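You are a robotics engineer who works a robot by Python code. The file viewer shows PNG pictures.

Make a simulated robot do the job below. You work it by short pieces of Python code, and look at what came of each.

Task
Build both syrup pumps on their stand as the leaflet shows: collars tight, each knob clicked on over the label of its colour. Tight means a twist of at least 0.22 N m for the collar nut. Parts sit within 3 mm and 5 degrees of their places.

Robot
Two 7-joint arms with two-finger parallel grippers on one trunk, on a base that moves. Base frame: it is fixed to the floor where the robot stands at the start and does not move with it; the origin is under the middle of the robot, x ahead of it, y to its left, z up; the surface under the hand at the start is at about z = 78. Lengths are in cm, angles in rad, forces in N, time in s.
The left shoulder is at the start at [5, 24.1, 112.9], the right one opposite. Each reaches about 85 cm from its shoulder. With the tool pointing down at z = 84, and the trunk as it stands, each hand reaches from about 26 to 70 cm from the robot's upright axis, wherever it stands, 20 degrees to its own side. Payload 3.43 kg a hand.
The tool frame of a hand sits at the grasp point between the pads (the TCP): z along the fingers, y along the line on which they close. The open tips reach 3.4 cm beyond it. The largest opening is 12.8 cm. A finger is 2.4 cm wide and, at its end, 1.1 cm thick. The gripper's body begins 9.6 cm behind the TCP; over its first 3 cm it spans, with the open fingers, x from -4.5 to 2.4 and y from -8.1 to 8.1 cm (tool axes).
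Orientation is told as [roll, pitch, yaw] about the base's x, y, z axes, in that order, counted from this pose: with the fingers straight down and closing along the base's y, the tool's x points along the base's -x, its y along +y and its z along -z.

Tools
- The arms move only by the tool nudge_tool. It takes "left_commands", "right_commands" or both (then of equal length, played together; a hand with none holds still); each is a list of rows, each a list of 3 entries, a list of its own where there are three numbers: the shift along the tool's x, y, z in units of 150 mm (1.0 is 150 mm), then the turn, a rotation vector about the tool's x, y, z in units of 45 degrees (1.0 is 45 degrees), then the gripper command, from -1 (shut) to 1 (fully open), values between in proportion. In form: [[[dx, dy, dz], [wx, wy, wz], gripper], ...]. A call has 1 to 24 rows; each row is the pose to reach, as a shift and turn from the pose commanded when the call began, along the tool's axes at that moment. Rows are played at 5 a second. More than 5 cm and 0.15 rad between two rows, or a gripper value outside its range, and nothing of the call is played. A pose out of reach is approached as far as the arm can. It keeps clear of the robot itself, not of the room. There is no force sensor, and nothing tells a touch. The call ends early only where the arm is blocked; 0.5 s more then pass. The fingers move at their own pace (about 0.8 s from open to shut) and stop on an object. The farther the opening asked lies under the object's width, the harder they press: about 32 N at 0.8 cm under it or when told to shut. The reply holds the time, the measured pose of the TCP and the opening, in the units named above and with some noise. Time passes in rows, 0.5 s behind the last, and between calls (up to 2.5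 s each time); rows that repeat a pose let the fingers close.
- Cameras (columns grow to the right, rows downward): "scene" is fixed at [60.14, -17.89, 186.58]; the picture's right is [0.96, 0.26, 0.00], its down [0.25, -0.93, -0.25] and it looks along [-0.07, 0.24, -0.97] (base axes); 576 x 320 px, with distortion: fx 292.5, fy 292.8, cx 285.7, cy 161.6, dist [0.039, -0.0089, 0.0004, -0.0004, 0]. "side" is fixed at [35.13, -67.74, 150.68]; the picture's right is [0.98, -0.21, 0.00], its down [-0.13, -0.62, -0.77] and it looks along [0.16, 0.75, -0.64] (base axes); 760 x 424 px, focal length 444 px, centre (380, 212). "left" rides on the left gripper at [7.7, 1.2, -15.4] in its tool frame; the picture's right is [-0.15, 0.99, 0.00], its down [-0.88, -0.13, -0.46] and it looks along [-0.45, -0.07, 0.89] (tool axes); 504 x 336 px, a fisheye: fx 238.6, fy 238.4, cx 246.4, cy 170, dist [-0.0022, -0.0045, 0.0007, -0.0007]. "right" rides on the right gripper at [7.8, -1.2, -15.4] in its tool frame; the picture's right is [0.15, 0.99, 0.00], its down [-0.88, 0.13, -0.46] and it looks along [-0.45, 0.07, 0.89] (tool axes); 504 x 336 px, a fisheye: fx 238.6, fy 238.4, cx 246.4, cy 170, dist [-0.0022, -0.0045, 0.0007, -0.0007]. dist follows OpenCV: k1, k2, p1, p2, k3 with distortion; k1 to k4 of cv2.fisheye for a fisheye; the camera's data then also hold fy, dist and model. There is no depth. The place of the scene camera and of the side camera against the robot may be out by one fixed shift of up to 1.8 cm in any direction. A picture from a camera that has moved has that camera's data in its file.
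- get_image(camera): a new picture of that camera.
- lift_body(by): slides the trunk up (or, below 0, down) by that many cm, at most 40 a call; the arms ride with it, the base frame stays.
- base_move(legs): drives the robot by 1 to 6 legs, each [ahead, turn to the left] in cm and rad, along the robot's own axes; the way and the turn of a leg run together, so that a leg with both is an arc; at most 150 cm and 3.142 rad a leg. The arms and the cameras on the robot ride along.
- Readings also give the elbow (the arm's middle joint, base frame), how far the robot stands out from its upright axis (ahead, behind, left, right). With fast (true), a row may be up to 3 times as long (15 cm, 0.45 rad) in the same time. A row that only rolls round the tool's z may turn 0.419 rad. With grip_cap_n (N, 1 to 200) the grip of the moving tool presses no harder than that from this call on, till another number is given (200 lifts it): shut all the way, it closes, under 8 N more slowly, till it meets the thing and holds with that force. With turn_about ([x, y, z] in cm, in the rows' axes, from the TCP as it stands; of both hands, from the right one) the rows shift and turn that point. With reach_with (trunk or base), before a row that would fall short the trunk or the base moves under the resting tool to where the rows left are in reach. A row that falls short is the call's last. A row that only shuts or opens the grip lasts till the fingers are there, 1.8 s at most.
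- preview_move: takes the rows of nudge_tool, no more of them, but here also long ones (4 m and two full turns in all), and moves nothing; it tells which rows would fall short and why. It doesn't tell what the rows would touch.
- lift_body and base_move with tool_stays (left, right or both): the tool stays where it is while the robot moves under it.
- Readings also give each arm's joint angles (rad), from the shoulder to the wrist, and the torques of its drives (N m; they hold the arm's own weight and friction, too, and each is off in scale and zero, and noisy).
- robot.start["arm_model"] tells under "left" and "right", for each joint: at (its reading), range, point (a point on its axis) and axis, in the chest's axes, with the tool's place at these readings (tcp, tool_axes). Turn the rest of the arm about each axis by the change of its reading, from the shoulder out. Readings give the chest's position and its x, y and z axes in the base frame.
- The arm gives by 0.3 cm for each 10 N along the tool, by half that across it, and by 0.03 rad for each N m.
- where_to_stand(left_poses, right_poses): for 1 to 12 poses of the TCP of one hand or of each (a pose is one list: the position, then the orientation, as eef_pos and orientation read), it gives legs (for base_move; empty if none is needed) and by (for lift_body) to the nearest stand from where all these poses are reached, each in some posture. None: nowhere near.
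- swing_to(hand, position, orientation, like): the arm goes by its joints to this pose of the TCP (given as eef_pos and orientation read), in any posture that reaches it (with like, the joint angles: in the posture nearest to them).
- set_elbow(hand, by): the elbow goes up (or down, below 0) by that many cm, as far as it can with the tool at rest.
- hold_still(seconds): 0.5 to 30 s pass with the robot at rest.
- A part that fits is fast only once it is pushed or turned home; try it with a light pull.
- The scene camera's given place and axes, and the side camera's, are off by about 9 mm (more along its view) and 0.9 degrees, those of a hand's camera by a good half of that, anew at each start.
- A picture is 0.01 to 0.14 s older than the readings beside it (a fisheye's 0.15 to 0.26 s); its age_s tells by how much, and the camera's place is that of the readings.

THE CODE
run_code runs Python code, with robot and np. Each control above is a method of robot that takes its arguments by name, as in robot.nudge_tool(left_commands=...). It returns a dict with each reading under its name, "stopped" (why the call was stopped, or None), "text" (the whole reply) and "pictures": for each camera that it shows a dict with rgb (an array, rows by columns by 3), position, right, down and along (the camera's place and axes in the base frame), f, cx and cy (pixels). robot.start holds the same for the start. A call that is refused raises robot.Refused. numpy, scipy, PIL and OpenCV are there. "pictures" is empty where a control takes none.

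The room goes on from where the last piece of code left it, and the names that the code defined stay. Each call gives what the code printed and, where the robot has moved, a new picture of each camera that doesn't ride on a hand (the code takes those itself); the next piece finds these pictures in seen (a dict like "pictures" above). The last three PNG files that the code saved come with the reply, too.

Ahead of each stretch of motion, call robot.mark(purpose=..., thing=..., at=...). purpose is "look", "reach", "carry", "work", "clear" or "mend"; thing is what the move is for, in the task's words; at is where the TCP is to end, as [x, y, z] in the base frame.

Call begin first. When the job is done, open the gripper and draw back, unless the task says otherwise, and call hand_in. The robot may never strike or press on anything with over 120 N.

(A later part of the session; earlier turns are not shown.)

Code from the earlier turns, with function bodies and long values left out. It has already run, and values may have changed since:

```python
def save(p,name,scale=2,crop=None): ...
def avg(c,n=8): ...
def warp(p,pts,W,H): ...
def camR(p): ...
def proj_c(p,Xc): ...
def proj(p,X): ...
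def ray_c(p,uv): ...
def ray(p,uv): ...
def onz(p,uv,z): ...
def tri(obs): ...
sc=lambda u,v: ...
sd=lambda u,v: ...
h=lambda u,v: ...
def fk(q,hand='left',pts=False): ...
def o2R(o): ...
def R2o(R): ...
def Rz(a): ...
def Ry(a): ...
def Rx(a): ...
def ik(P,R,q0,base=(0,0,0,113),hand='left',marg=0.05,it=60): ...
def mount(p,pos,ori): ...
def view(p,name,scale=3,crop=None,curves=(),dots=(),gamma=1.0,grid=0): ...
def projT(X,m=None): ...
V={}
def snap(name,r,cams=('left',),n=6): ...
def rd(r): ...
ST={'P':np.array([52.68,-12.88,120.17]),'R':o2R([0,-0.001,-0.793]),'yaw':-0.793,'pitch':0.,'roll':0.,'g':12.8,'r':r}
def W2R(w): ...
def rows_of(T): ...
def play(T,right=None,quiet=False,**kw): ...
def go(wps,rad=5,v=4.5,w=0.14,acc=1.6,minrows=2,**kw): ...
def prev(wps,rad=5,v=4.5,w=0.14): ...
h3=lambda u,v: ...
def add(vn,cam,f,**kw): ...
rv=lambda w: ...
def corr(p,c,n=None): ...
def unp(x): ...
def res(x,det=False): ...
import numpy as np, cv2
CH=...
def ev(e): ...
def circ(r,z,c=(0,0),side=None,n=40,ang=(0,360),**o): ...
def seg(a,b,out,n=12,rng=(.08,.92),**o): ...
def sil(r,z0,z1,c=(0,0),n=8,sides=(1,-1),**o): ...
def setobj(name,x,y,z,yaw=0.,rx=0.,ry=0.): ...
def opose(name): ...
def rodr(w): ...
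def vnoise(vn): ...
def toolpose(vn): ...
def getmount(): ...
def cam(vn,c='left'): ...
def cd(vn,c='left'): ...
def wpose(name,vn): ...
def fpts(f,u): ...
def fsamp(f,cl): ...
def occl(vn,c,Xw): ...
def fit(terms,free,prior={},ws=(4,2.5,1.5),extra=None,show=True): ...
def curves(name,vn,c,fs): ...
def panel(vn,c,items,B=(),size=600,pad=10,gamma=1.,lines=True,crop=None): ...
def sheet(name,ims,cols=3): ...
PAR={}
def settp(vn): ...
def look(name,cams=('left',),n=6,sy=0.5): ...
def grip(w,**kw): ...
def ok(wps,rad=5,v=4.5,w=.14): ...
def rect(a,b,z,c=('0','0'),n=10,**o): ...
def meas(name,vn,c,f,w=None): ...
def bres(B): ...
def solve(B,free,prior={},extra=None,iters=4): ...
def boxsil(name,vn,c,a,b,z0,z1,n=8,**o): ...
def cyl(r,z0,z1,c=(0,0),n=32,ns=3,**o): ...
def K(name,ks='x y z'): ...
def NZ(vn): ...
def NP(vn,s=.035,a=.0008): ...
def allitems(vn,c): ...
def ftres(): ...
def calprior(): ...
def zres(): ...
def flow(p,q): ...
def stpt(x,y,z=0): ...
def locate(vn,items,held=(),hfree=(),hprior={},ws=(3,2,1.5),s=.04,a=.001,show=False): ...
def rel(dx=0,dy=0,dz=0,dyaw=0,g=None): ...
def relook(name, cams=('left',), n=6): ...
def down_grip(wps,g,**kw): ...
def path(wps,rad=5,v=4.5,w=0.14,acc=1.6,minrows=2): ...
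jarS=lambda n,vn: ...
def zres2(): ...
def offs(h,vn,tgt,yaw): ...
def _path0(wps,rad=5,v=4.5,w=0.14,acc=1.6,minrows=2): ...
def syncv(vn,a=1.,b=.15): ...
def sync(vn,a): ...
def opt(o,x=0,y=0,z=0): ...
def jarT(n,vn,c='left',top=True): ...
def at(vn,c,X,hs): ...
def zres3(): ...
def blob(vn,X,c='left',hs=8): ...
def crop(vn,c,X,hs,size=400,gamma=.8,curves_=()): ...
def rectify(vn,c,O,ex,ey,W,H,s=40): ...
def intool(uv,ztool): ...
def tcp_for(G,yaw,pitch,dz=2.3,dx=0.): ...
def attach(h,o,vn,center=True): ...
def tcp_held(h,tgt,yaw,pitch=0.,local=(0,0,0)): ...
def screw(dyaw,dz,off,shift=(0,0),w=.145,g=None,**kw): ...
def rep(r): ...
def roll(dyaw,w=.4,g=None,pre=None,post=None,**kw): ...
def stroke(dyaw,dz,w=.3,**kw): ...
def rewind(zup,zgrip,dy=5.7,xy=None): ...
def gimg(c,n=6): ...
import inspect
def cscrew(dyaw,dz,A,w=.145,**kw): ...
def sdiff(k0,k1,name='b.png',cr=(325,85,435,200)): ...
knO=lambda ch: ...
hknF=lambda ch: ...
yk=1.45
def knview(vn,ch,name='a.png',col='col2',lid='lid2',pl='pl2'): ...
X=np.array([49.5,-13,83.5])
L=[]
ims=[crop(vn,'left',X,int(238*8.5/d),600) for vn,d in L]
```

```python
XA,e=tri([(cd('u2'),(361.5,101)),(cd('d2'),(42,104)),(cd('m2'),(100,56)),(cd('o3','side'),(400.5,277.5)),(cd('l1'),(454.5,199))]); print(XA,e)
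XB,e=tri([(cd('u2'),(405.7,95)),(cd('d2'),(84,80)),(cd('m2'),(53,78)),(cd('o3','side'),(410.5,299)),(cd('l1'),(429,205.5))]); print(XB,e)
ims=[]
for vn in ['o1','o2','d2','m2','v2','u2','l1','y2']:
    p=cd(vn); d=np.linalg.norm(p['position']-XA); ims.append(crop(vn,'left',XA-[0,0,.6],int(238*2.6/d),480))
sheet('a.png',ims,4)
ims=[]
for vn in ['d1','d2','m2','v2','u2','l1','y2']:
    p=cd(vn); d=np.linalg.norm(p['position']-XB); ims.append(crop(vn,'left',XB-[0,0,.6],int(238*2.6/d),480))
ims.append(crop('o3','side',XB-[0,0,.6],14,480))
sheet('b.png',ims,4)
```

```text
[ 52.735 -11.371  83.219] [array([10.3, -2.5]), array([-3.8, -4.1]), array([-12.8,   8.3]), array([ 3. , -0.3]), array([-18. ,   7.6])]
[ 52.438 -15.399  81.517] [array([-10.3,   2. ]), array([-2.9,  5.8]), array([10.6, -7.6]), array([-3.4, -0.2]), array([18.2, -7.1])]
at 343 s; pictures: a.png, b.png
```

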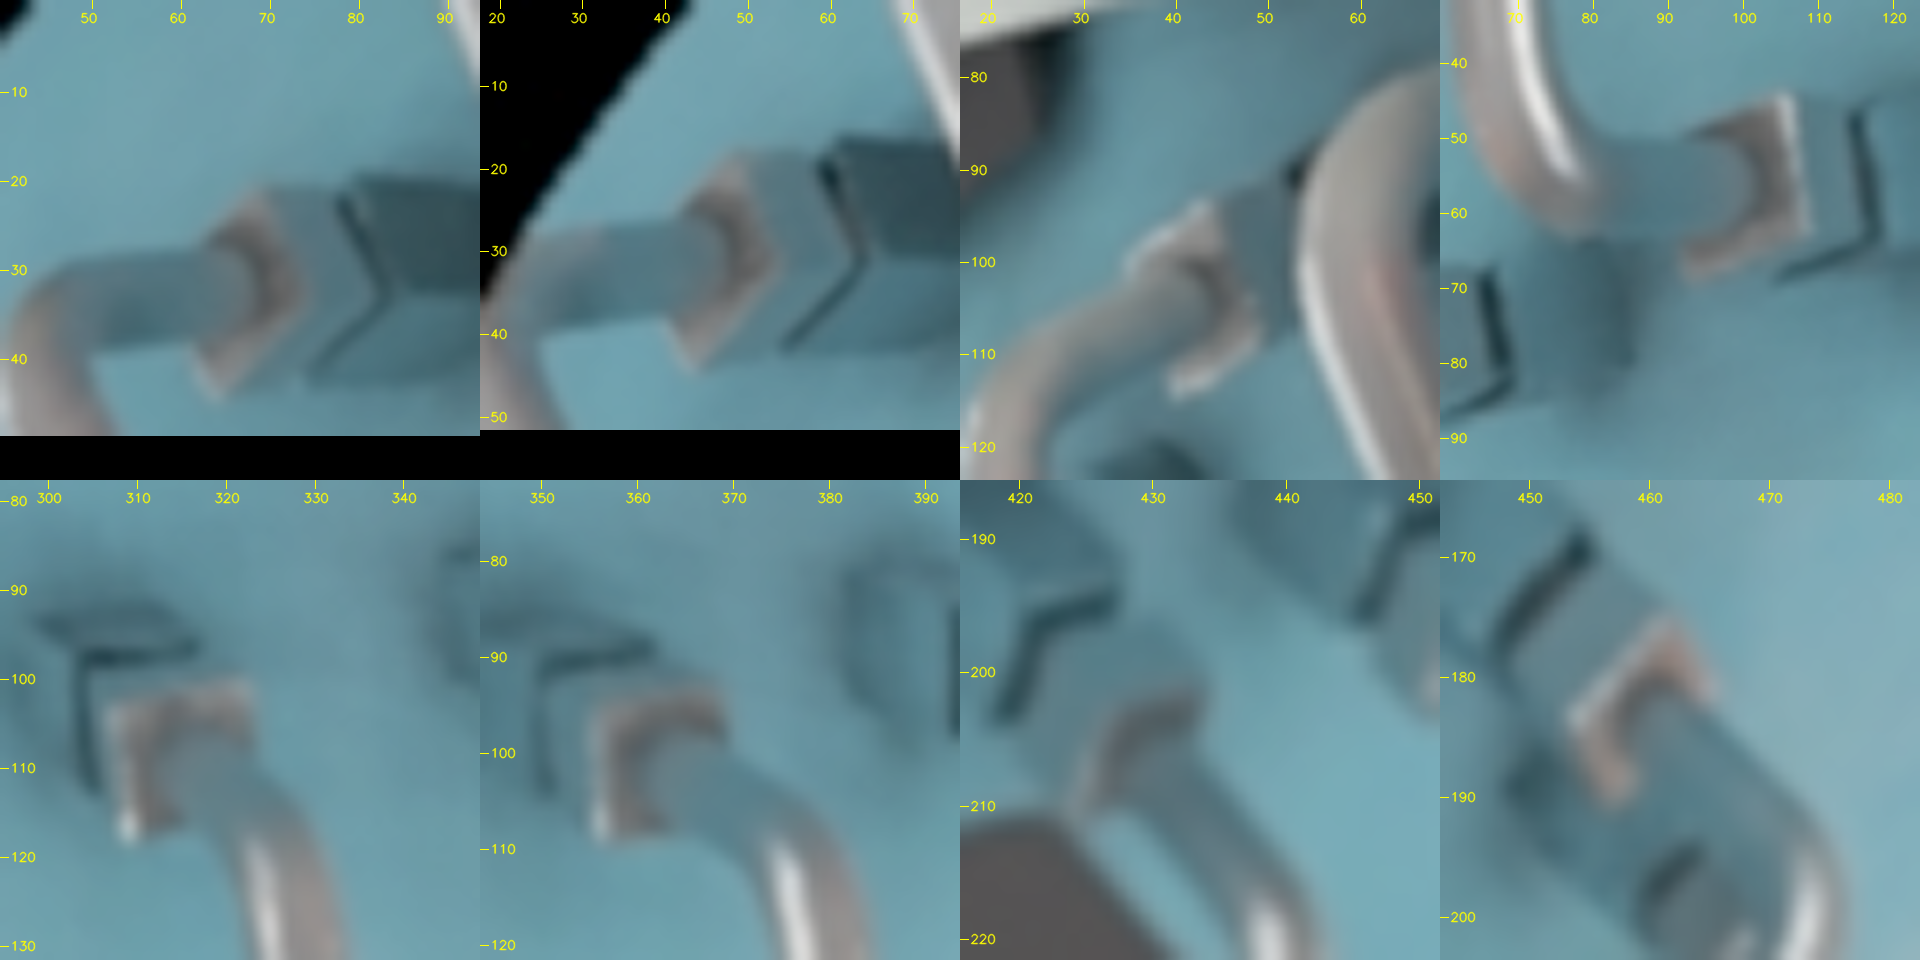

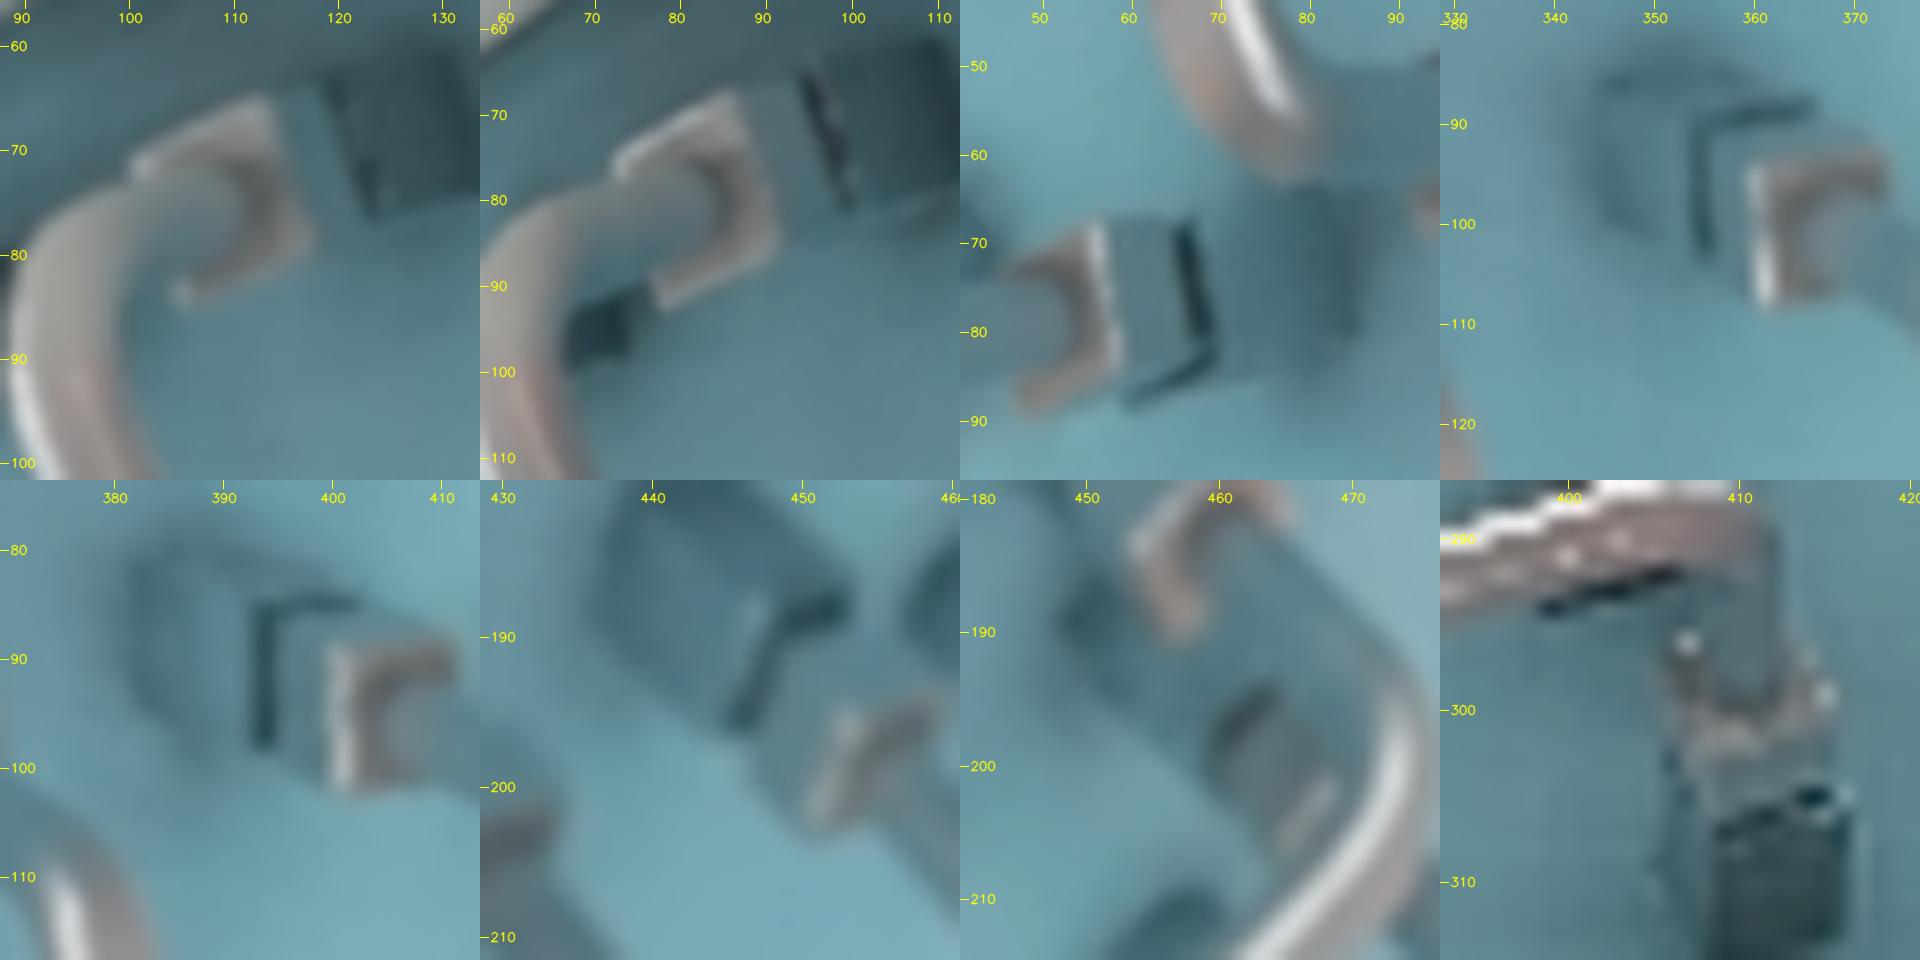

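```python
from scipy.ndimage import map_coordinates, gaussian_filter
from scipy.optimize import least_squares
XA,e=tri([(cd('u2'),(361.5,101)),(cd('d2'),(42,104)),(cd('m2'),(100,56)),(cd('o3','side'),(400.5,277.5)),(cd('l1'),(429,205.5))]); print(XA,e)
XB,e=tri([(cd('u2'),(405.7,95)),(cd('d2'),(84,80)),(cd('m2'),(53,78)),(cd('o3','side'),(410.5,299)),(cd('l1'),(454.5,199))]); print(XB,e)
TA,e=tri([(cd('u2'),(369,161.5)),(cd('d2'),(58,170)),(cd('o3','side'),(371.3,281.5)),(cd('o1'),(86,91))]); print(TA,e)
TB,e=tri([(cd('u2'),(411,151.5)),(cd('d2'),(100,156)),(cd('o3','side'),(380,303)),(cd('o1'),(138,52))]); print(TB,e)
def chan(vn,c,ch):
    im=V[vn][c]['rgb'].astype(float)
    return {'red':im[...,0]-(im[...,1]+im[...,2])/2,'R':im[...,0],'L':im.mean(2)}[ch]
def cline(n=60):
    # centre line of the tube in the spout's frame (origin: centre of the block's top, x toward the tip)
    z1,L,z2,z3,r1,r2=[PAR['sp_'+k] for k in('z1','L','z2','z3','r1','r2')]
    Pn=[np.array(q,float) for q in[(0,0),(0,z1),(L,z2),(L,z3)]]; out=[]
    def corner(a,b,c,r,m=7):
        u=(a-b)/np.linalg.norm(a-b); v=(c-b)/np.linalg.norm(c-b); p0=b+u*r; p1=b+v*r; t=np.linspace(0,1,m)[:,None]; w=.72
        return ((1-t)**2*p0+2*w*t*(1-t)*b+t**2*p1)/((1-t)**2+2*w*t*(1-t)+t**2)
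    c1=corner(*Pn[:3],r1); c2=corner(*Pn[1:],r2)
    lin=lambda a,b,m:np.linspace(a,b,m+2)[1:-1]
    Q=np.vstack([[Pn[0]],lin(Pn[0],c1[0],5),c1,lin(c1[-1],c2[0],12),c2,lin(c2[-1],Pn[3],2),[Pn[3]]])
    return np.c_[Q[:,0],0*Q[:,0],Q[:,1]]
def opose_v(o,vn): return wpose(o,vn) if o.startswith('h') else opose(o)
def sp_edges(o,vn,c):
    """3D edge points with outward normals and tags"""
    P,R=opose_v(o,vn); cam=cd(vn,c)['position']; a=PAR['sp_a']; X=[];N=[];G=[]
    C=cline()@R.T+P; Tn=np.gradient(C,axis=0); n=np.cross(Tn,C-cam); n/=np.linalg.norm(n,axis=1)[:,None]
    for sg in(1,-1):
        for i in range(len(C)):
            X.append(C[i]+sg*PAR['sp_r']*n[i]); N.append(sg*n[i]); G.append('v' if i<8 else 'a' if i<29 else 't')
    for d in[(1,0),(0,1),(-1,0),(0,-1)]:
        dn=np.array([d[0],d[1],0.]); dt=np.array([-d[1],d[0],0.])
        for u in np.linspace(-.65,.65,5):
            q=P+R@(a*(dn+u*dt)); X.append(q); N.append(R@dn)
            # hidden by the tube?
            v=cam-q; v/=np.linalg.norm(v); w=C-q; dist=np.linalg.norm(w-np.outer(w@v,v),axis=1); hid=((dist<PAR['sp_r']+.2)&(w@v>0)).any()
            G.append('x' if hid else 'b')
        for u in np.linspace(-.65,.65,4):
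            q=P+R@(a*(dn+u*dt)-[0,0,PAR['sp_hb']]); X.append(q); N.append(R@np.array([0,0,-1.]))
            G.append('u' if (cam-q)@(R@dn)>.25*np.linalg.norm(cam-q) else 'x')
    return np.array(X),np.array(N),np.array(G)
def sp_detect(o,vn,c,w,tags,occ=None):
    p=cd(vn,c); X,N,G=sp_edges(o,vn,c); uv=proj(p,X); nn=proj(p,X+.02*N)-uv
    # normal in the picture
    Tn=np.cross(N,X-p['position']); tt=proj(p,X+.02*Tn/np.linalg.norm(Tn,axis=1)[:,None])-uv
    nn/=np.linalg.norm(nn,axis=1)[:,None]
    for i in range(len(X)):
        if G[i] in'bu':
            j=i+1 if i+1<len(X) and np.allclose(N[i+1],N[i]) and np.linalg.norm(X[i+1]-X[i])<.45 else i-1
            t=uv[j]-uv[i]; t/=np.linalg.norm(t); m=np.array([-t[1],t[0]]); nn[i]=m*np.sign(m@nn[i])
    s=np.arange(-w-1,w+1.01,.2); out=[]
    for i in range(len(X)):
        if G[i] not in tags: continue
        ch,pol,thr=tags[G[i]]; im=CH.setdefault((vn,c,ch),gaussian_filter(chan(vn,c,ch),.5))
        if not(3<uv[i,0]<im.shape[1]-4 and 3<uv[i,1]<im.shape[0]-4): continue
        if c=='left' and np.hypot(uv[i,0]-246.4,uv[i,1]-170)>248: continue
        if occ is not None and occ(vn,c,uv[i]): continue
        q=uv[i]+s[:,None]*nn[i]; f=map_coordinates(im,[q[:,1],q[:,0]],order=3,mode='nearest'); g=np.gradient(f,.2); g=np.abs(g) if pol==0 else pol*g
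        g2=np.where(np.abs(s)<=w,g,-9); k=g2.argmax()
        if g2[k]<thr or abs(s[k])>w-.15: continue
        dd=(g[k-1]-g[k+1])/(2*(g[k-1]-2*g[k]+g[k+1])+1e-9)*.2
        out.append((i,uv[i]+(s[k]+dd)*nn[i],nn[i]))
    return out
CH={}
def sp_fit(terms,free,prior={},ws=(3,2,1.5),occ=None):
    for w in ws:
        D=[sp_detect(o,vn,c,w,tags,occ) for o,vn,c,tags in terms]; x0=np.array([PAR[k] for k in free],float)
        def res(x):
            for k,v in zip(free,x): PAR[k]=v
            r=[]
            for (o,vn,c,tags),d in zip(terms,D):
                if not d: continue
                X=sp_edges(o,vn,c)[0][[q[0] for q in d]]; r.append(((proj(cd(vn,c),X)-np.array([q[1] for q in d]))*np.array([q[2] for q in d])).sum(1)/.3)
            r.append([(PAR[k]-m)/s for k,(m,s) in prior.items()]); return np.concatenate(r)
        S=least_squares(res,x0,loss='soft_l1',x_scale=.1,diff_step=None,max_nfev=12); r=res(S.x)
    cov=np.linalg.pinv(S.jac.T@S.jac); print('n',len(r),'mad %.2f'%(np.median(np.abs(r))*.3*1.48),' '.join('%s=%.3f(%.3f)'%(k,PAR[k],np.sqrt(cov[i,i])) for i,k in enumerate(free)))
    return dict(zip([t[:3] for t in terms],D))
def sp_panel(o,vn,c,D=None,size=480,extra=(),hs=None,cen=None):
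    p=cd(vn,c); X,N,G=sp_edges(o,vn,c); P,R=opose_v(o,vn); m=len(cline()); a=PAR['sp_a']
    sq=lambda h,z:proj(p,P+np.array([(h,h,z),(-h,h,z),(-h,-h,z),(h,-h,z),(h,h,z)])@R.T)
    cur=[proj(p,X[:m]),proj(p,X[m:2*m]),sq(a,0),sq(a,-PAR['sp_hb'])]+list(extra)
    A=np.vstack(cur); cn=(A.max(0)+A.min(0))/2 if cen is None else cen; h=int((A.max(0)-A.min(0)).max()/2+8) if hs is None else hs
    cr=[max(0,cn[0]-h),max(0,cn[1]-h)]; cr+=[cr[0]+2*h,cr[1]+2*h]
    dots=[np.array([q[1] for q in D[(o,vn,c)]])] if D and D.get((o,vn,c)) else ()
    im=view(V[vn][c],None,size/(2*h),cr,cur,dots,.85,grid=10); out=np.zeros((size,size,3),np.uint8); im=im[:size,:size]; out[:im.shape[0],:im.shape[1]]=im; return out
PAR.update(sp_a=.78,sp_hb=1.2,sp_r=.42,sp_z1=2.7,sp_L=6.3,sp_z2=2.5,sp_z3=.5,sp_r1=1.0,sp_r2=.8)
for o,X0,T0 in(('spA',XA,TA),('spB',XB,TB)):
    d=T0-X0; print(o,np.hypot(*d[:2]),d[2]); setobj(o,*X0,np.arctan2(d[1],d[0]))
vs=['o1','d2','m2','v2','u2','e2']
sheet('a.png',[sp_panel(o,vn,'left') for o in('spA','spB') for vn in vs],4)
```

```text
[ 52.342 -10.687  82.359] [array([ 0.3, -0. ]), array([-0.7, -0.2]), array([0.1, 0.3]), array([0.1, 0.4]), array([-0.4,  0.5])]
[ 52.79  -16.271  82.251] [array([-0.2,  0.1]), array([-1.4,  0.1]), array([-0.7, -0. ]), array([-0.2,  0.5]), array([ 0. , -0.5])]
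[ 46.183 -11.3    83.473] [array([0.1, 0.1]), array([ 0.9, -0.3]), array([-0.4,  0.2]), array([-1.7, -0.5])]
[ 46.681 -16.848  83.521] [array([-0. ,  0.5]), array([ 0.3, -0.5]), array([-0.4,  0.3]), array([-1.2, -1.1])]
spA 6.189887447150831 1.1147853555772969
spB 6.136739655864487 1.2699812941141886
at 343 s; pictures: a.png
```

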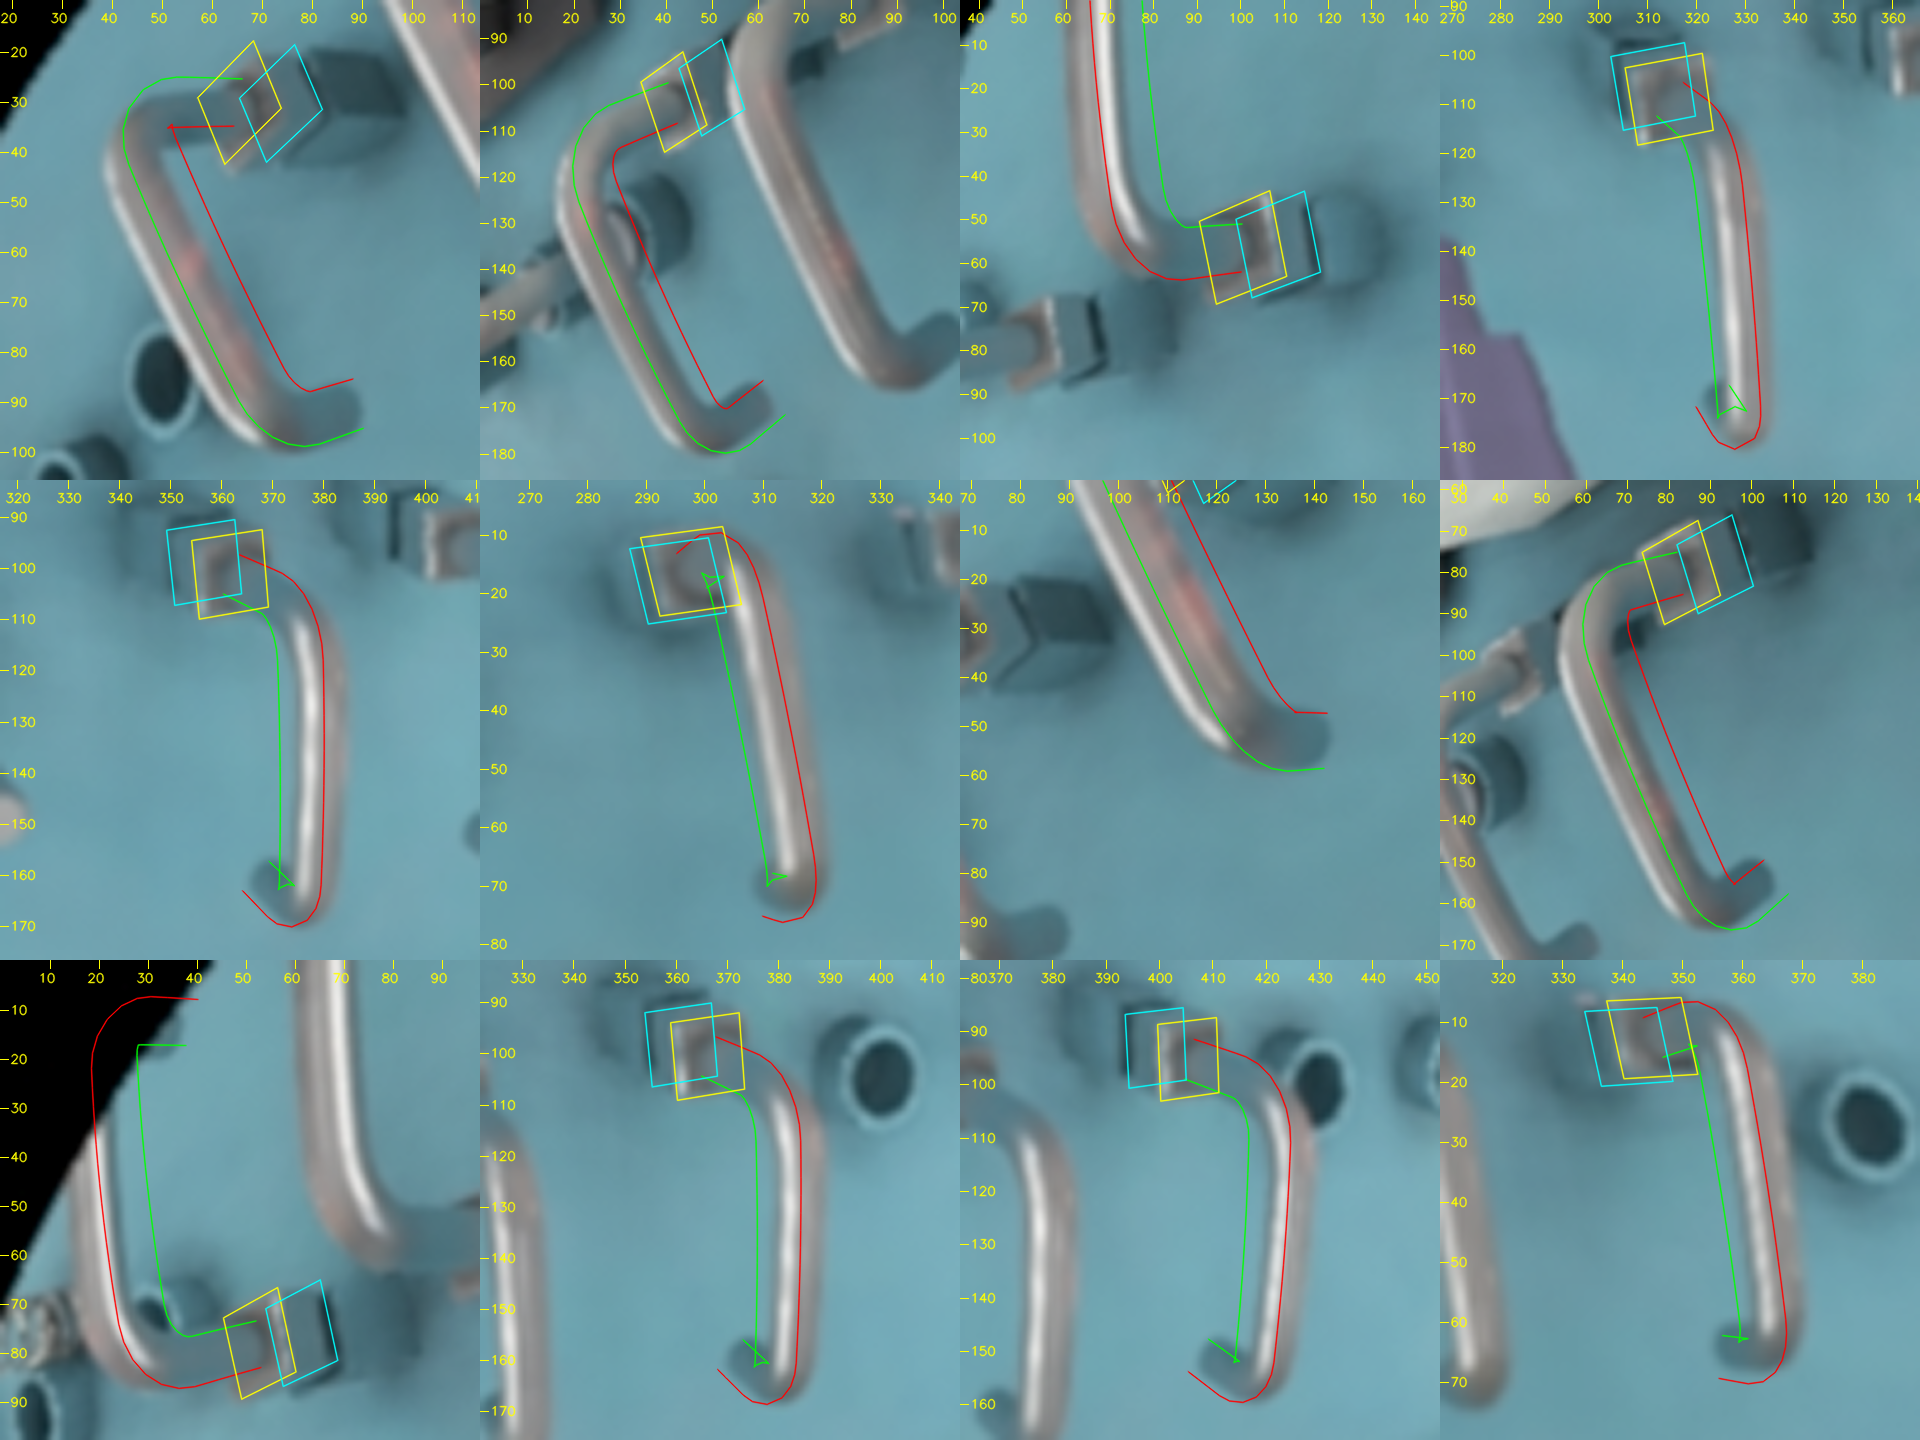

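```python
PAR.update(sp_a=.76,sp_hb=1.2,sp_r=.45,sp_z1=3.15,sp_L=6.15,sp_z2=2.95,sp_z3=1.1,sp_r1=1.2,sp_r2=.9)
TG={'a':('red',-1,3),'b':('red',-1,2.5),'v':('L',1,2.5),'t':('L',1,2.5),'u':('L',-1,3)}
vs=['d1','d2','m2','v1','v2','u1','u2','e1','e2','o1']
terms=[(o,vn,'left',TG) for o in('spA','spB') for vn in vs]+[(o,'o3','side',TG) for o in('spA','spB')]
pose=lambda o,ks=('x','y','z','yaw','rx','ry'):[o+'_'+k for k in ks]
shape=['sp_'+k for k in('a','hb','r','z1','L','z2','r1','r2')]
import time; t=time.time()
D=sp_fit(terms,pose('spA')+pose('spB')+shape,ws=(3,2))
pri={}; fr=[]
for vn in vs: pri.update(NP(vn,.05,.001)); fr+=NZ(vn)
print(list(pri.items())[:2],time.time()-t)
sheet('a.png',[sp_panel(o,vn,'left',D) for o in('spA','spB') for vn in ['o1','d2','m2','v2','u2']]+[sp_panel(o,'o3','side',D) for o in('spA','spB')],4)
```

```text
n 1696 mad 0.49 spA_x=52.313(0.004) spA_y=-10.757(0.005) spA_z=82.405(0.010) spA_yaw=-3.053(0.001) spA_rx=0.012(0.002) spA_ry=-0.068(0.003) spB_x=52.814(0.004) spB_y=-16.254(0.007) spB_z=82.395(0.011) spB_yaw=-3.055(0.002) spB_rx=0.009(0.003) spB_ry=-0.061(0.003) sp_a=0.804(0.003) sp_hb=1.042(0.014) sp_r=0.469(0.001) sp_z1=3.422(0.013) sp_L=5.974(0.007) sp_z2=3.397(0.023) sp_r1=1.208(0.022) sp_r2=1.338(0.030)
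[('d1_n0', (0, 0.05)), ('d1_n1', (0, 0.05))] 60.93707251548767
at 343 s; pictures: a.png
```

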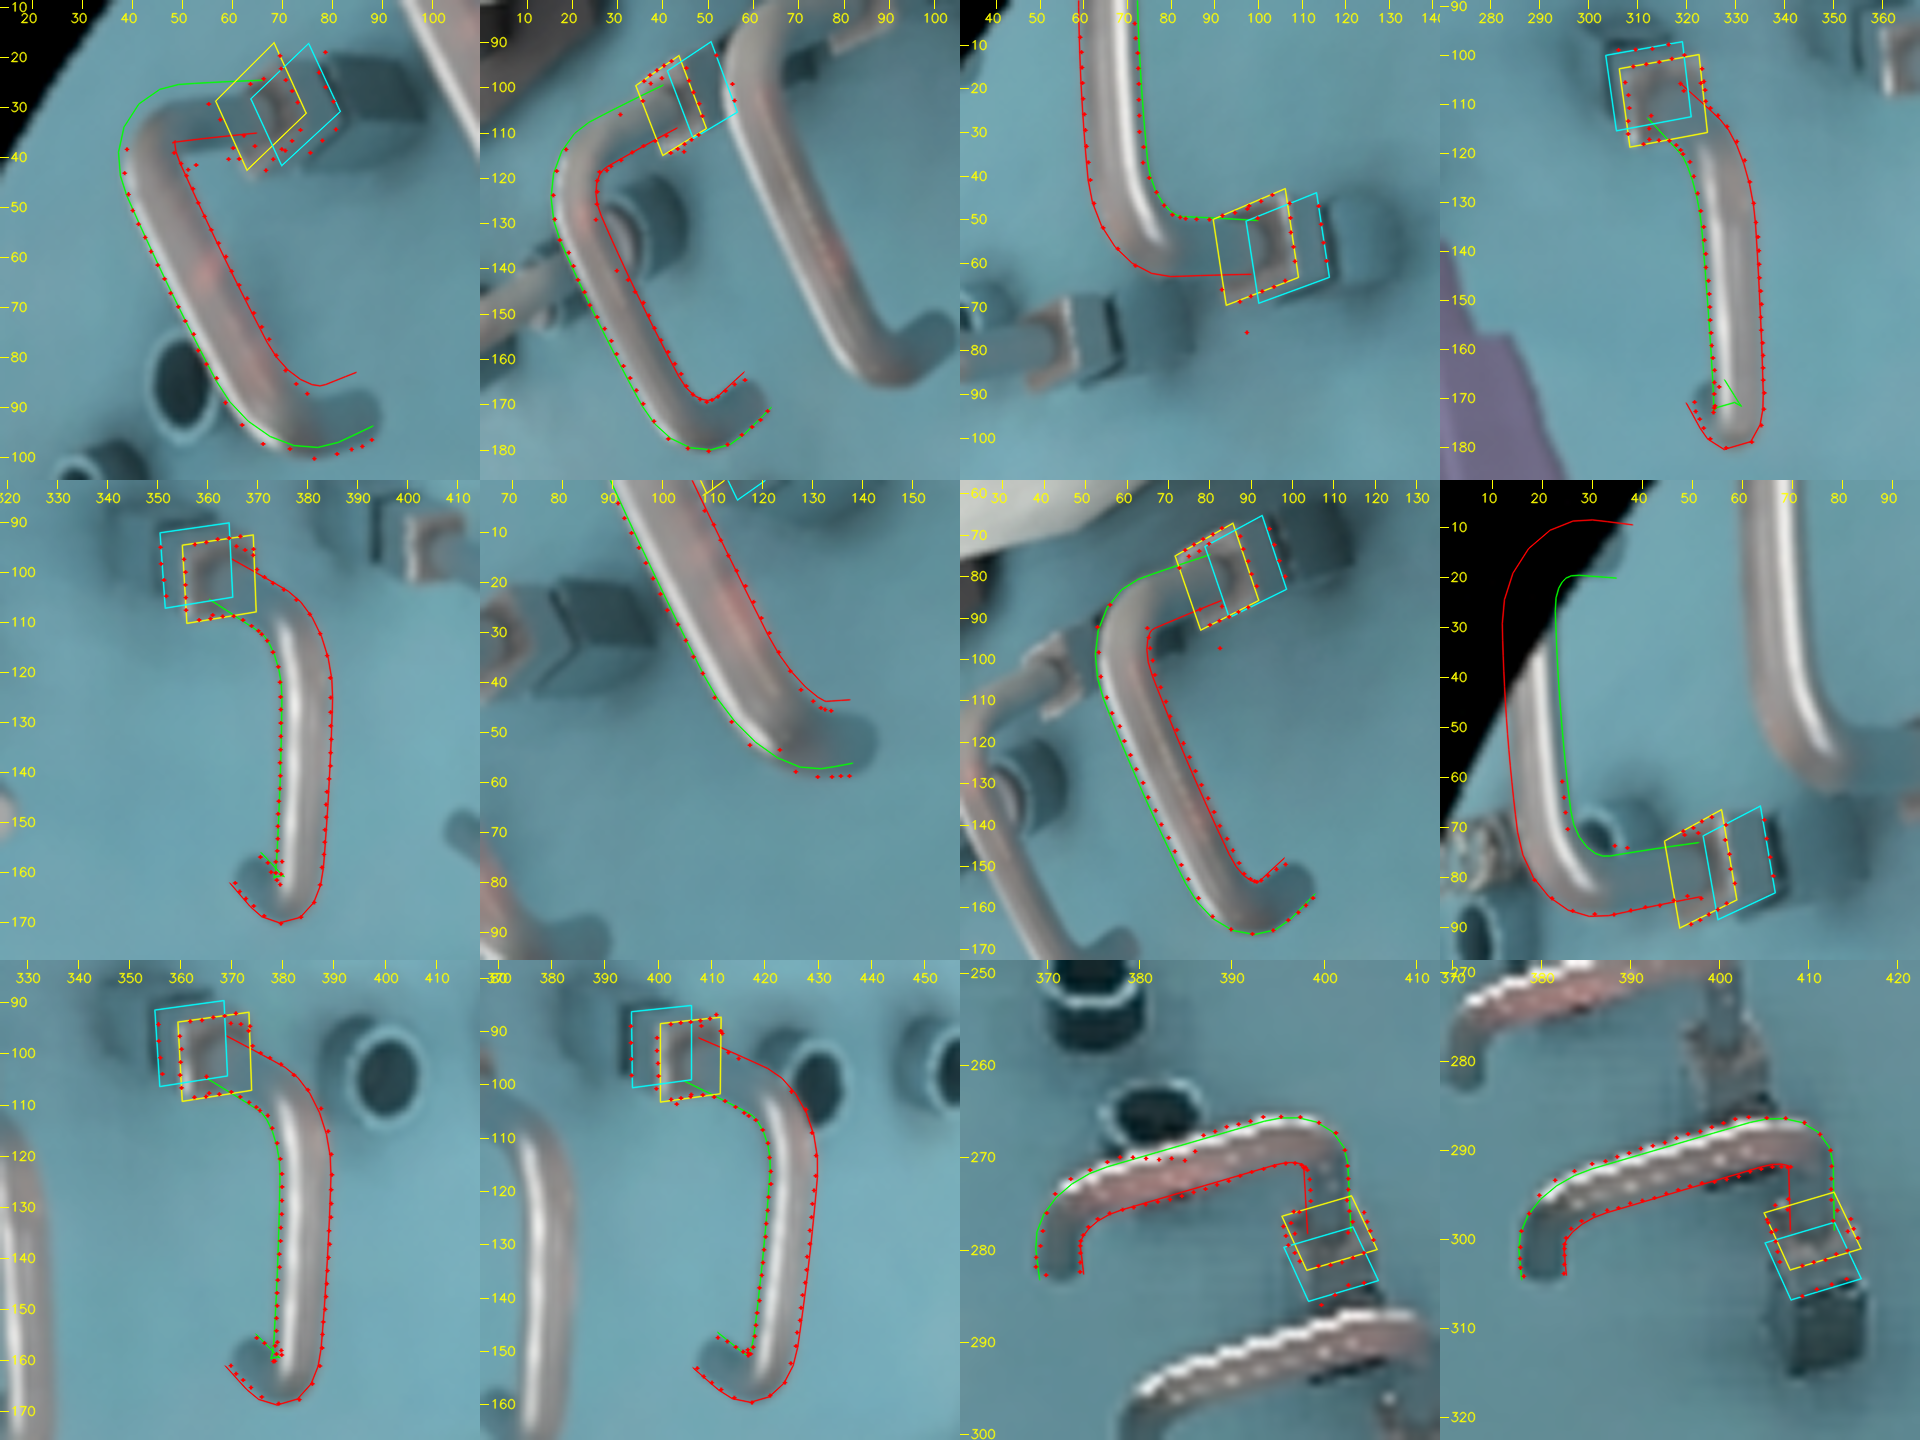

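```python
s1=opt('lid1','so_x',0,'so_z'); s2=opt('lid2','so_x',0,'so_z'); print(s1,s2,PAR['lid1_yaw'],PAR['lid2_yaw'])
for y in (0.1,0.0,-0.1):
    p=prev([[s1[0]+.5,s1[1],101,y],[s1[0]+.5,s1[1],96.5,y]],2)
# the holders, and the leaflet's picture of the spout
L=[]
Xl=np.array([76.5,29,82.])
for vn in V:
    if 'left' not in V[vn] or 'TP' not in V[vn]: continue
    p=cd(vn,'left'); uv=proj(p,Xl)[0]; d=np.linalg.norm(p['position']-Xl)
    if 30<uv[0]<470 and 5<uv[1]<230 and (Xl-p['position'])@p['along']>0: L.append((round(d,1),vn,uv.round(0)))
print(sorted(L,key=lambda q:q[0])[:10]); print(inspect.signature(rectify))
```

```text
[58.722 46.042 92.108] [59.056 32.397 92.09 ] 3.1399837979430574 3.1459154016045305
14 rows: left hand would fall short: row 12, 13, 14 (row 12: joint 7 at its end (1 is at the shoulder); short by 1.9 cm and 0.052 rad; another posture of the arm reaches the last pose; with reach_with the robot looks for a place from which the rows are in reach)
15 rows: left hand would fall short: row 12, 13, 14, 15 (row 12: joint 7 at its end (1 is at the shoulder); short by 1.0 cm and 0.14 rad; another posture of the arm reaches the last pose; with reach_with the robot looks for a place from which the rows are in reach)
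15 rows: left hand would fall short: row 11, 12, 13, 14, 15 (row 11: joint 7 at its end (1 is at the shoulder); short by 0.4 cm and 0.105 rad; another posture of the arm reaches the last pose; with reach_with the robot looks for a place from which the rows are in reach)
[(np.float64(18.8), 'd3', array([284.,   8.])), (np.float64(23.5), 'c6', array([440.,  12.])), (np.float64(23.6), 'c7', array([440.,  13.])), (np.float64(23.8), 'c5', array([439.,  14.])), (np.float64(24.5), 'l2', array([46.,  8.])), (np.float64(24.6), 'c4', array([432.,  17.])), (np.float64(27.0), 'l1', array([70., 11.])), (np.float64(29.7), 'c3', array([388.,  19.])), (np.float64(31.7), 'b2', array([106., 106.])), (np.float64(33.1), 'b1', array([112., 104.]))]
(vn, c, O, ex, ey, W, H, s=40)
at 343 s; pictures: scene, side
```

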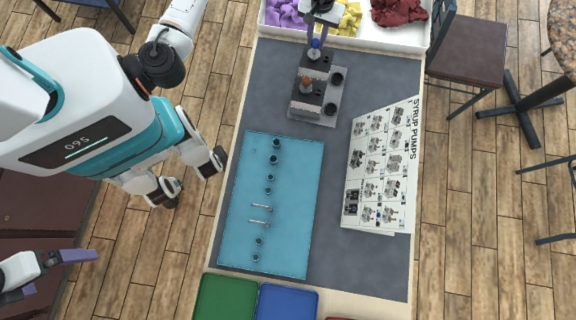

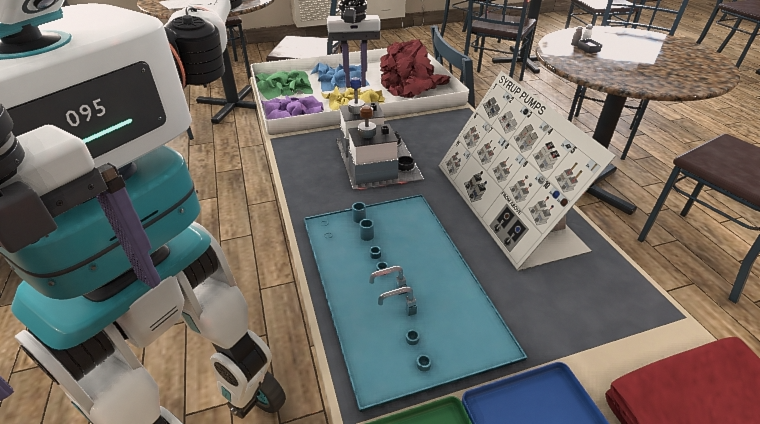

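```python
robot.mark(purpose='clear',thing='blue knob',at=[53.9,45.9,99.85])
r=down_grip([[53.88,45.92,99.88]],5.0,v=1.0)
ywA=PAR['spA_yaw']+2*np.pi; ptA=.066
G=opt('spA',.5,0,3.85); Hh=opt('spA',.5,0,4.8); U=opt('spA',.5,0,9.5); c=ST['P']; print(G)
wp=[[c[0],c[1]-.3,101.8,yk,0,5.0],[53.6,42,104.2,yk+.1],[53,28,104,1.95,.01,3.2],[U[0]+.2,U[1]+6,96,ywA-.15,.06],[U[0],U[1],U[2],ywA,ptA],[Hh[0],Hh[1],Hh[2],ywA,ptA]]
if ok(wp,3):
    print(path(wp,3).round(2))
    robot.mark(purpose='reach',thing='spout for the near pump',at=list(G))
    r=go(wp,3)
    look('r1',('left','side','scene'))
    view(V['r1']['left'],'c.png',scale=2.5,gamma=.8)
    sheet('a.png',[sp_panel('spA','r1','left',size=700),sp_panel('spB','r1','left',size=700)],2)
```

```text
rows 6 cmd [53.88 45.92 99.88  1.45  0.    5.    0.  ] dev [0.19 0.25 0.09] [-0.003  0.     0.001]
t 344.7 stopped None pos [54.07, 46.17, 99.97] ori [0.0, 0.003, 1.451] grip 5.05 
 q [1.457, 2.325, -1.522, 1.531, -1.491, 1.543, -1.688] tq [-4.18, 1.86, 6.83, 0.73, 0.0, 0.02, -0.1] elb [24.21, 44.14, 124.09] chest [0.06, -0.06, 121.95] base [0.15, 0.01, -0.796]
[ 51.553 -10.848  86.211]
19 rows: every row is in reach
[[ 53.86  45.43 101.42   1.46   0.     5.     0.  ]
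 [ 53.68  42.95 103.47   1.52   0.     5.     0.  ]
 [ 53.46  38.8  104.15   1.64   0.     3.2    0.  ]
 [ 53.28  34.56 104.09   1.76   0.01   3.2    0.  ]
 [ 53.1   30.33 104.02   1.88   0.01   3.2    0.  ]
 [ 52.91  26.17 103.53   2.01   0.01   3.2    0.  ]
 [ 52.72  22.31 102.62   2.15   0.02   3.2    0.  ]
 [ 52.53  18.47 101.68   2.28   0.02   3.2    0.  ]
 [ 52.34  14.63 100.75   2.41   0.03   3.2    0.  ]
 [ 52.15  10.78  99.82   2.54   0.04   3.2    0.  ]
 [ 51.96   6.94  98.88   2.67   0.04   3.2    0.  ]
 [ 51.76   3.1   97.95   2.8    0.05   3.2    0.  ]
 [ 51.57  -0.74  97.02   2.94   0.05   3.2    0.  ]
 [ 51.39  -4.66  95.82   3.07   0.06   3.2    0.  ]
 [ 51.25  -8.3   93.66   3.16   0.06   3.2    0.  ]
 [ 51.27 -10.63  90.68   3.22   0.07   3.2    0.  ]
 [ 51.4  -10.88  88.47   3.23   0.07   3.2    0.  ]
 [ 51.47 -10.86  87.44   3.23   0.07   3.2    0.  ]
 [ 51.49 -10.86  87.16   3.23   0.07   3.2    0.  ]]
rows 19 cmd [ 51.488 -10.86   87.159   3.23    0.066   3.2     0.   ] dev [-0.1  -0.01 -0.11] [-0.002  0.002 -0.002]
t 348.8 stopped None pos [51.39, -10.87, 87.05] ori [0.002, 0.064, -3.055] grip 3.13 
 q [1.152, 1.005, -1.401, 1.868, -1.902, 1.464, 1.747] tq [11.44, 3.82, 5.97, 2.56, -0.2, -0.06, -0.11] elb [50.18, 19.17, 114.45] chest [0.01, 0.05, 121.73] base [0.15, 0.01, -0.796]
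r1 pose [ 51.42 -10.83  87.05] [ 0.004  0.063 -3.054] dev [-0.07  0.03 -0.11] [-0.004  0.002 -0.002]
at 349 s; pictures: scene, side, c.png, a.png
```

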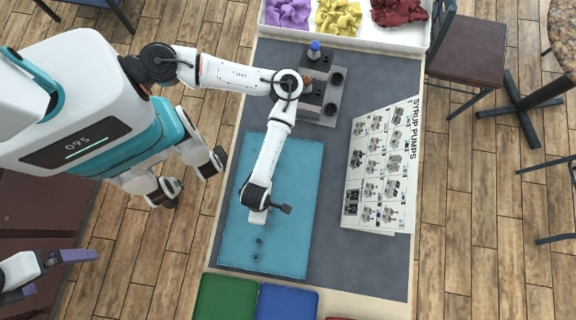

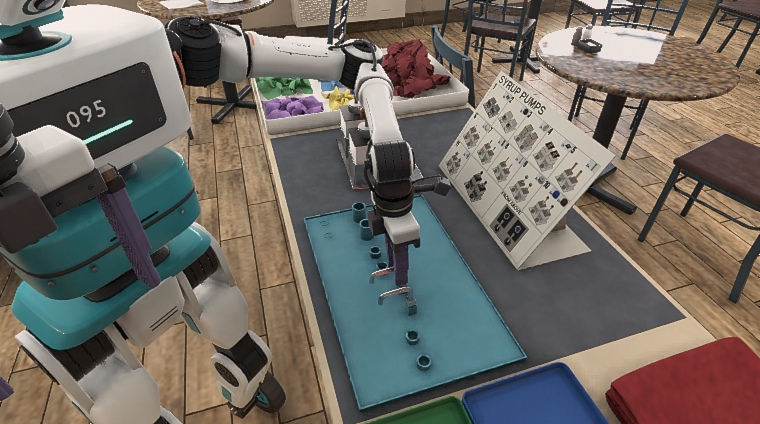

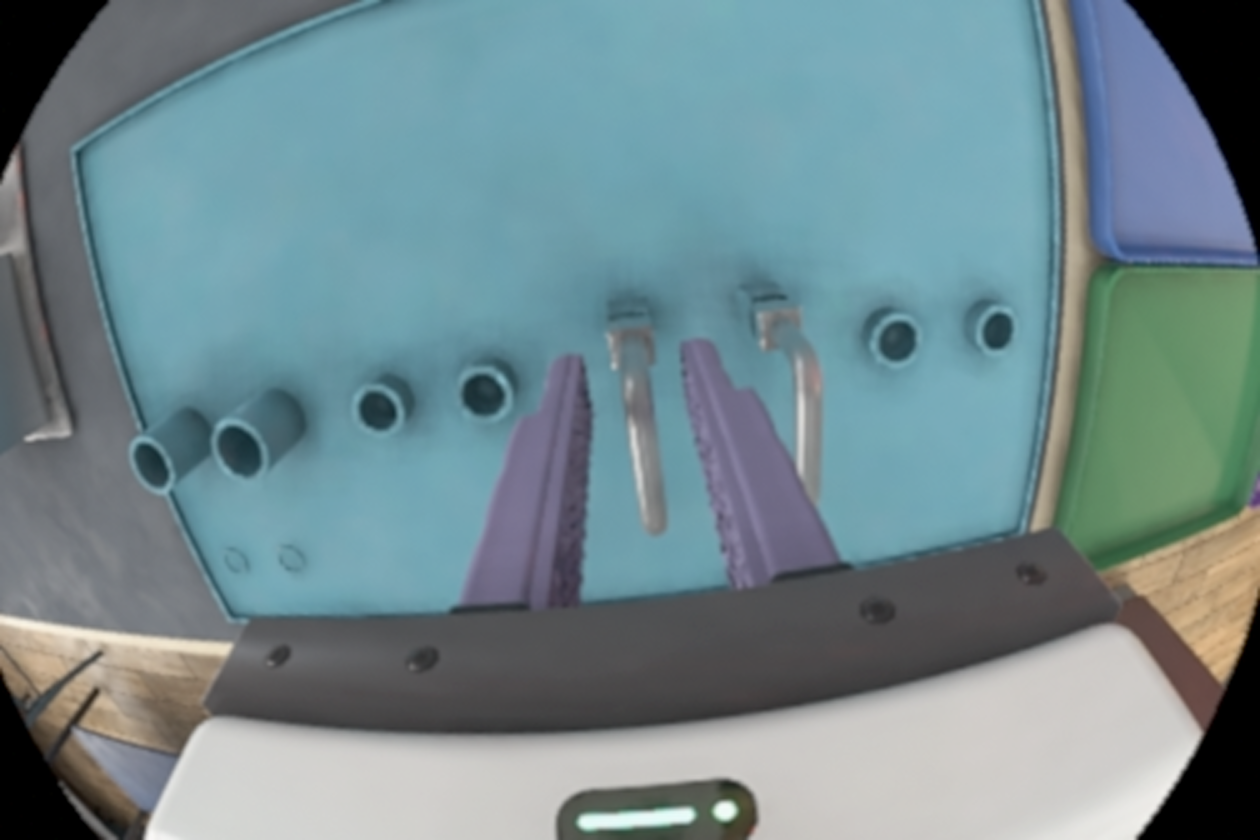

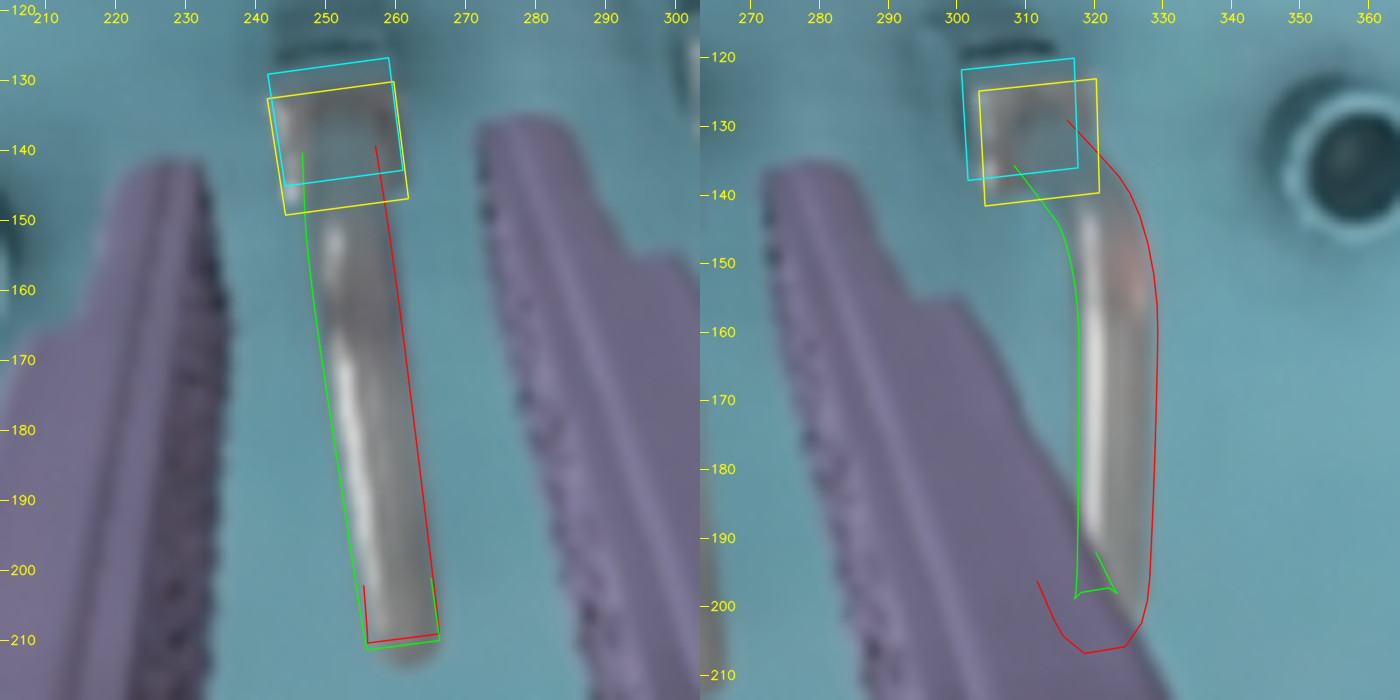

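```python
def sp_edges_fast(o,vn,c):
    P,R=opose_v(o,vn); cam=cd(vn,c)['position']; a=PAR['sp_a']
    C=cline()@R.T+P; n=np.cross(np.gradient(C,axis=0),C-cam); n/=np.linalg.norm(n,axis=1)[:,None]
    return np.vstack([C+PAR['sp_r']*n,C-PAR['sp_r']*n,P+(BQ*[a,a,PAR['sp_hb']])@R.T])
BQ=[]
for d in[(1,0),(0,1),(-1,0),(0,-1)]:
    dn=np.array([d[0],d[1],0.]); dt=np.array([-d[1],d[0],0.])
    BQ+=[dn+u*dt for u in np.linspace(-.65,.65,5)]+[dn+u*dt-[0,0,1] for u in np.linspace(-.65,.65,4)]
BQ=np.array(BQ)
def sp_fit(terms,free,prior={},ws=(3,2,1.5),occ=None,extra=None):
    for w in ws:
        D=[sp_detect(o,vn,c,w,tags,occ) for o,vn,c,tags in terms]; x0=np.array([PAR.get(k,0.) for k in free],float)
        DD=[(np.array([q[0] for q in d],int),np.array([q[1] for q in d]),np.array([q[2] for q in d])) for d in D]
        def res(x):
            for k,v in zip(free,x): PAR[k]=v
            PAR['sp_z2']=PAR['sp_z1']; r=[]
            for (o,vn,c,tags),(i,u,n) in zip(terms,DD):
                if len(i): r.append(((proj(cd(vn,c),sp_edges_fast(o,vn,c)[i])-u)*n).sum(1)/.3)
            r=np.concatenate(r); r=np.sign(r)*np.sqrt(2*(np.sqrt(1+r*r)-1))
            return np.r_[r,[(PAR[k]-m)/s for k,(m,s) in prior.items()]]
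        S=least_squares(res,x0,x_scale=.1,max_nfev=8); r=res(S.x)
    cov=np.linalg.pinv(S.jac.T@S.jac); print('n',len(r),'mad %.2f'%(np.median(np.abs(r))*.3*1.48),' '.join('%s=%.3f(%.3f)'%(k,PAR[k],np.sqrt(cov[i,i])) for i,k in enumerate(free) if '_n' not in k))
    return dict(zip([t[:3] for t in terms],D))
vs=['d2','m2','v2','u2','e2','r1','o1']
occ=lambda vn,c,u:(vn=='r1' and u[0]>300 and u[1]>178)
terms=[(o,vn,'left',TG) for o in('spA','spB') for vn in vs]+[(o,'o3','side',TG) for o in('spA','spB')]
pri={}; fr=[]
for vn in vs:
    s_=.02 if vn=='r1' else .1
    pri.update({k:(0,s_) for k in NZ(vn)[:3]}); fr+=NZ(vn)[:3]
t=time.time()
D=sp_fit(terms,pose('spA')+pose('spB')+[k for k in shape if k!='sp_z2']+fr,pri,ws=(3,2,1.5),occ=occ); print(time.time()-t,{vn:vnoise(vn)[:3].round(2) for vn in vs})
sheet('a.png',[sp_panel(o,vn,'left',D) for o in('spA','spB') for vn in ['o1','d2','m2','r1','u2']]+[sp_panel(o,'o3','side',D) for o in('spA','spB')],4)
```

```text
n 1187 mad 0.28 spA_x=52.306(0.009) spA_y=-10.724(0.016) spA_z=82.409(0.021) spA_yaw=-3.051(0.001) spA_rx=0.014(0.002) spA_ry=-0.078(0.002) spB_x=52.805(0.009) spB_y=-16.204(0.014) spB_z=82.394(0.021) spB_yaw=-3.049(0.001) spB_rx=0.009(0.002) spB_ry=-0.069(0.002) sp_a=0.799(0.003) sp_hb=1.052(0.011) sp_r=0.465(0.001) sp_z1=3.411(0.010) sp_L=5.915(0.009) sp_r1=1.198(0.016) sp_r2=1.242(0.021)
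60.26876902580261 {'d2': array([-0.01,  0.16, -0.15]), 'm2': array([-0.09, -0.12,  0.05]), 'v2': array([-0.01, -0.05, -0.08]), 'u2': array([ 0.02,  0.03, -0.02]), 'e2': array([-0.02,  0.01, -0.16]), 'r1': array([-0.06,  0.06,  0.05]), 'o1': array([0.22, 0.02, 0.04])}
at 349 s; pictures: a.png
```

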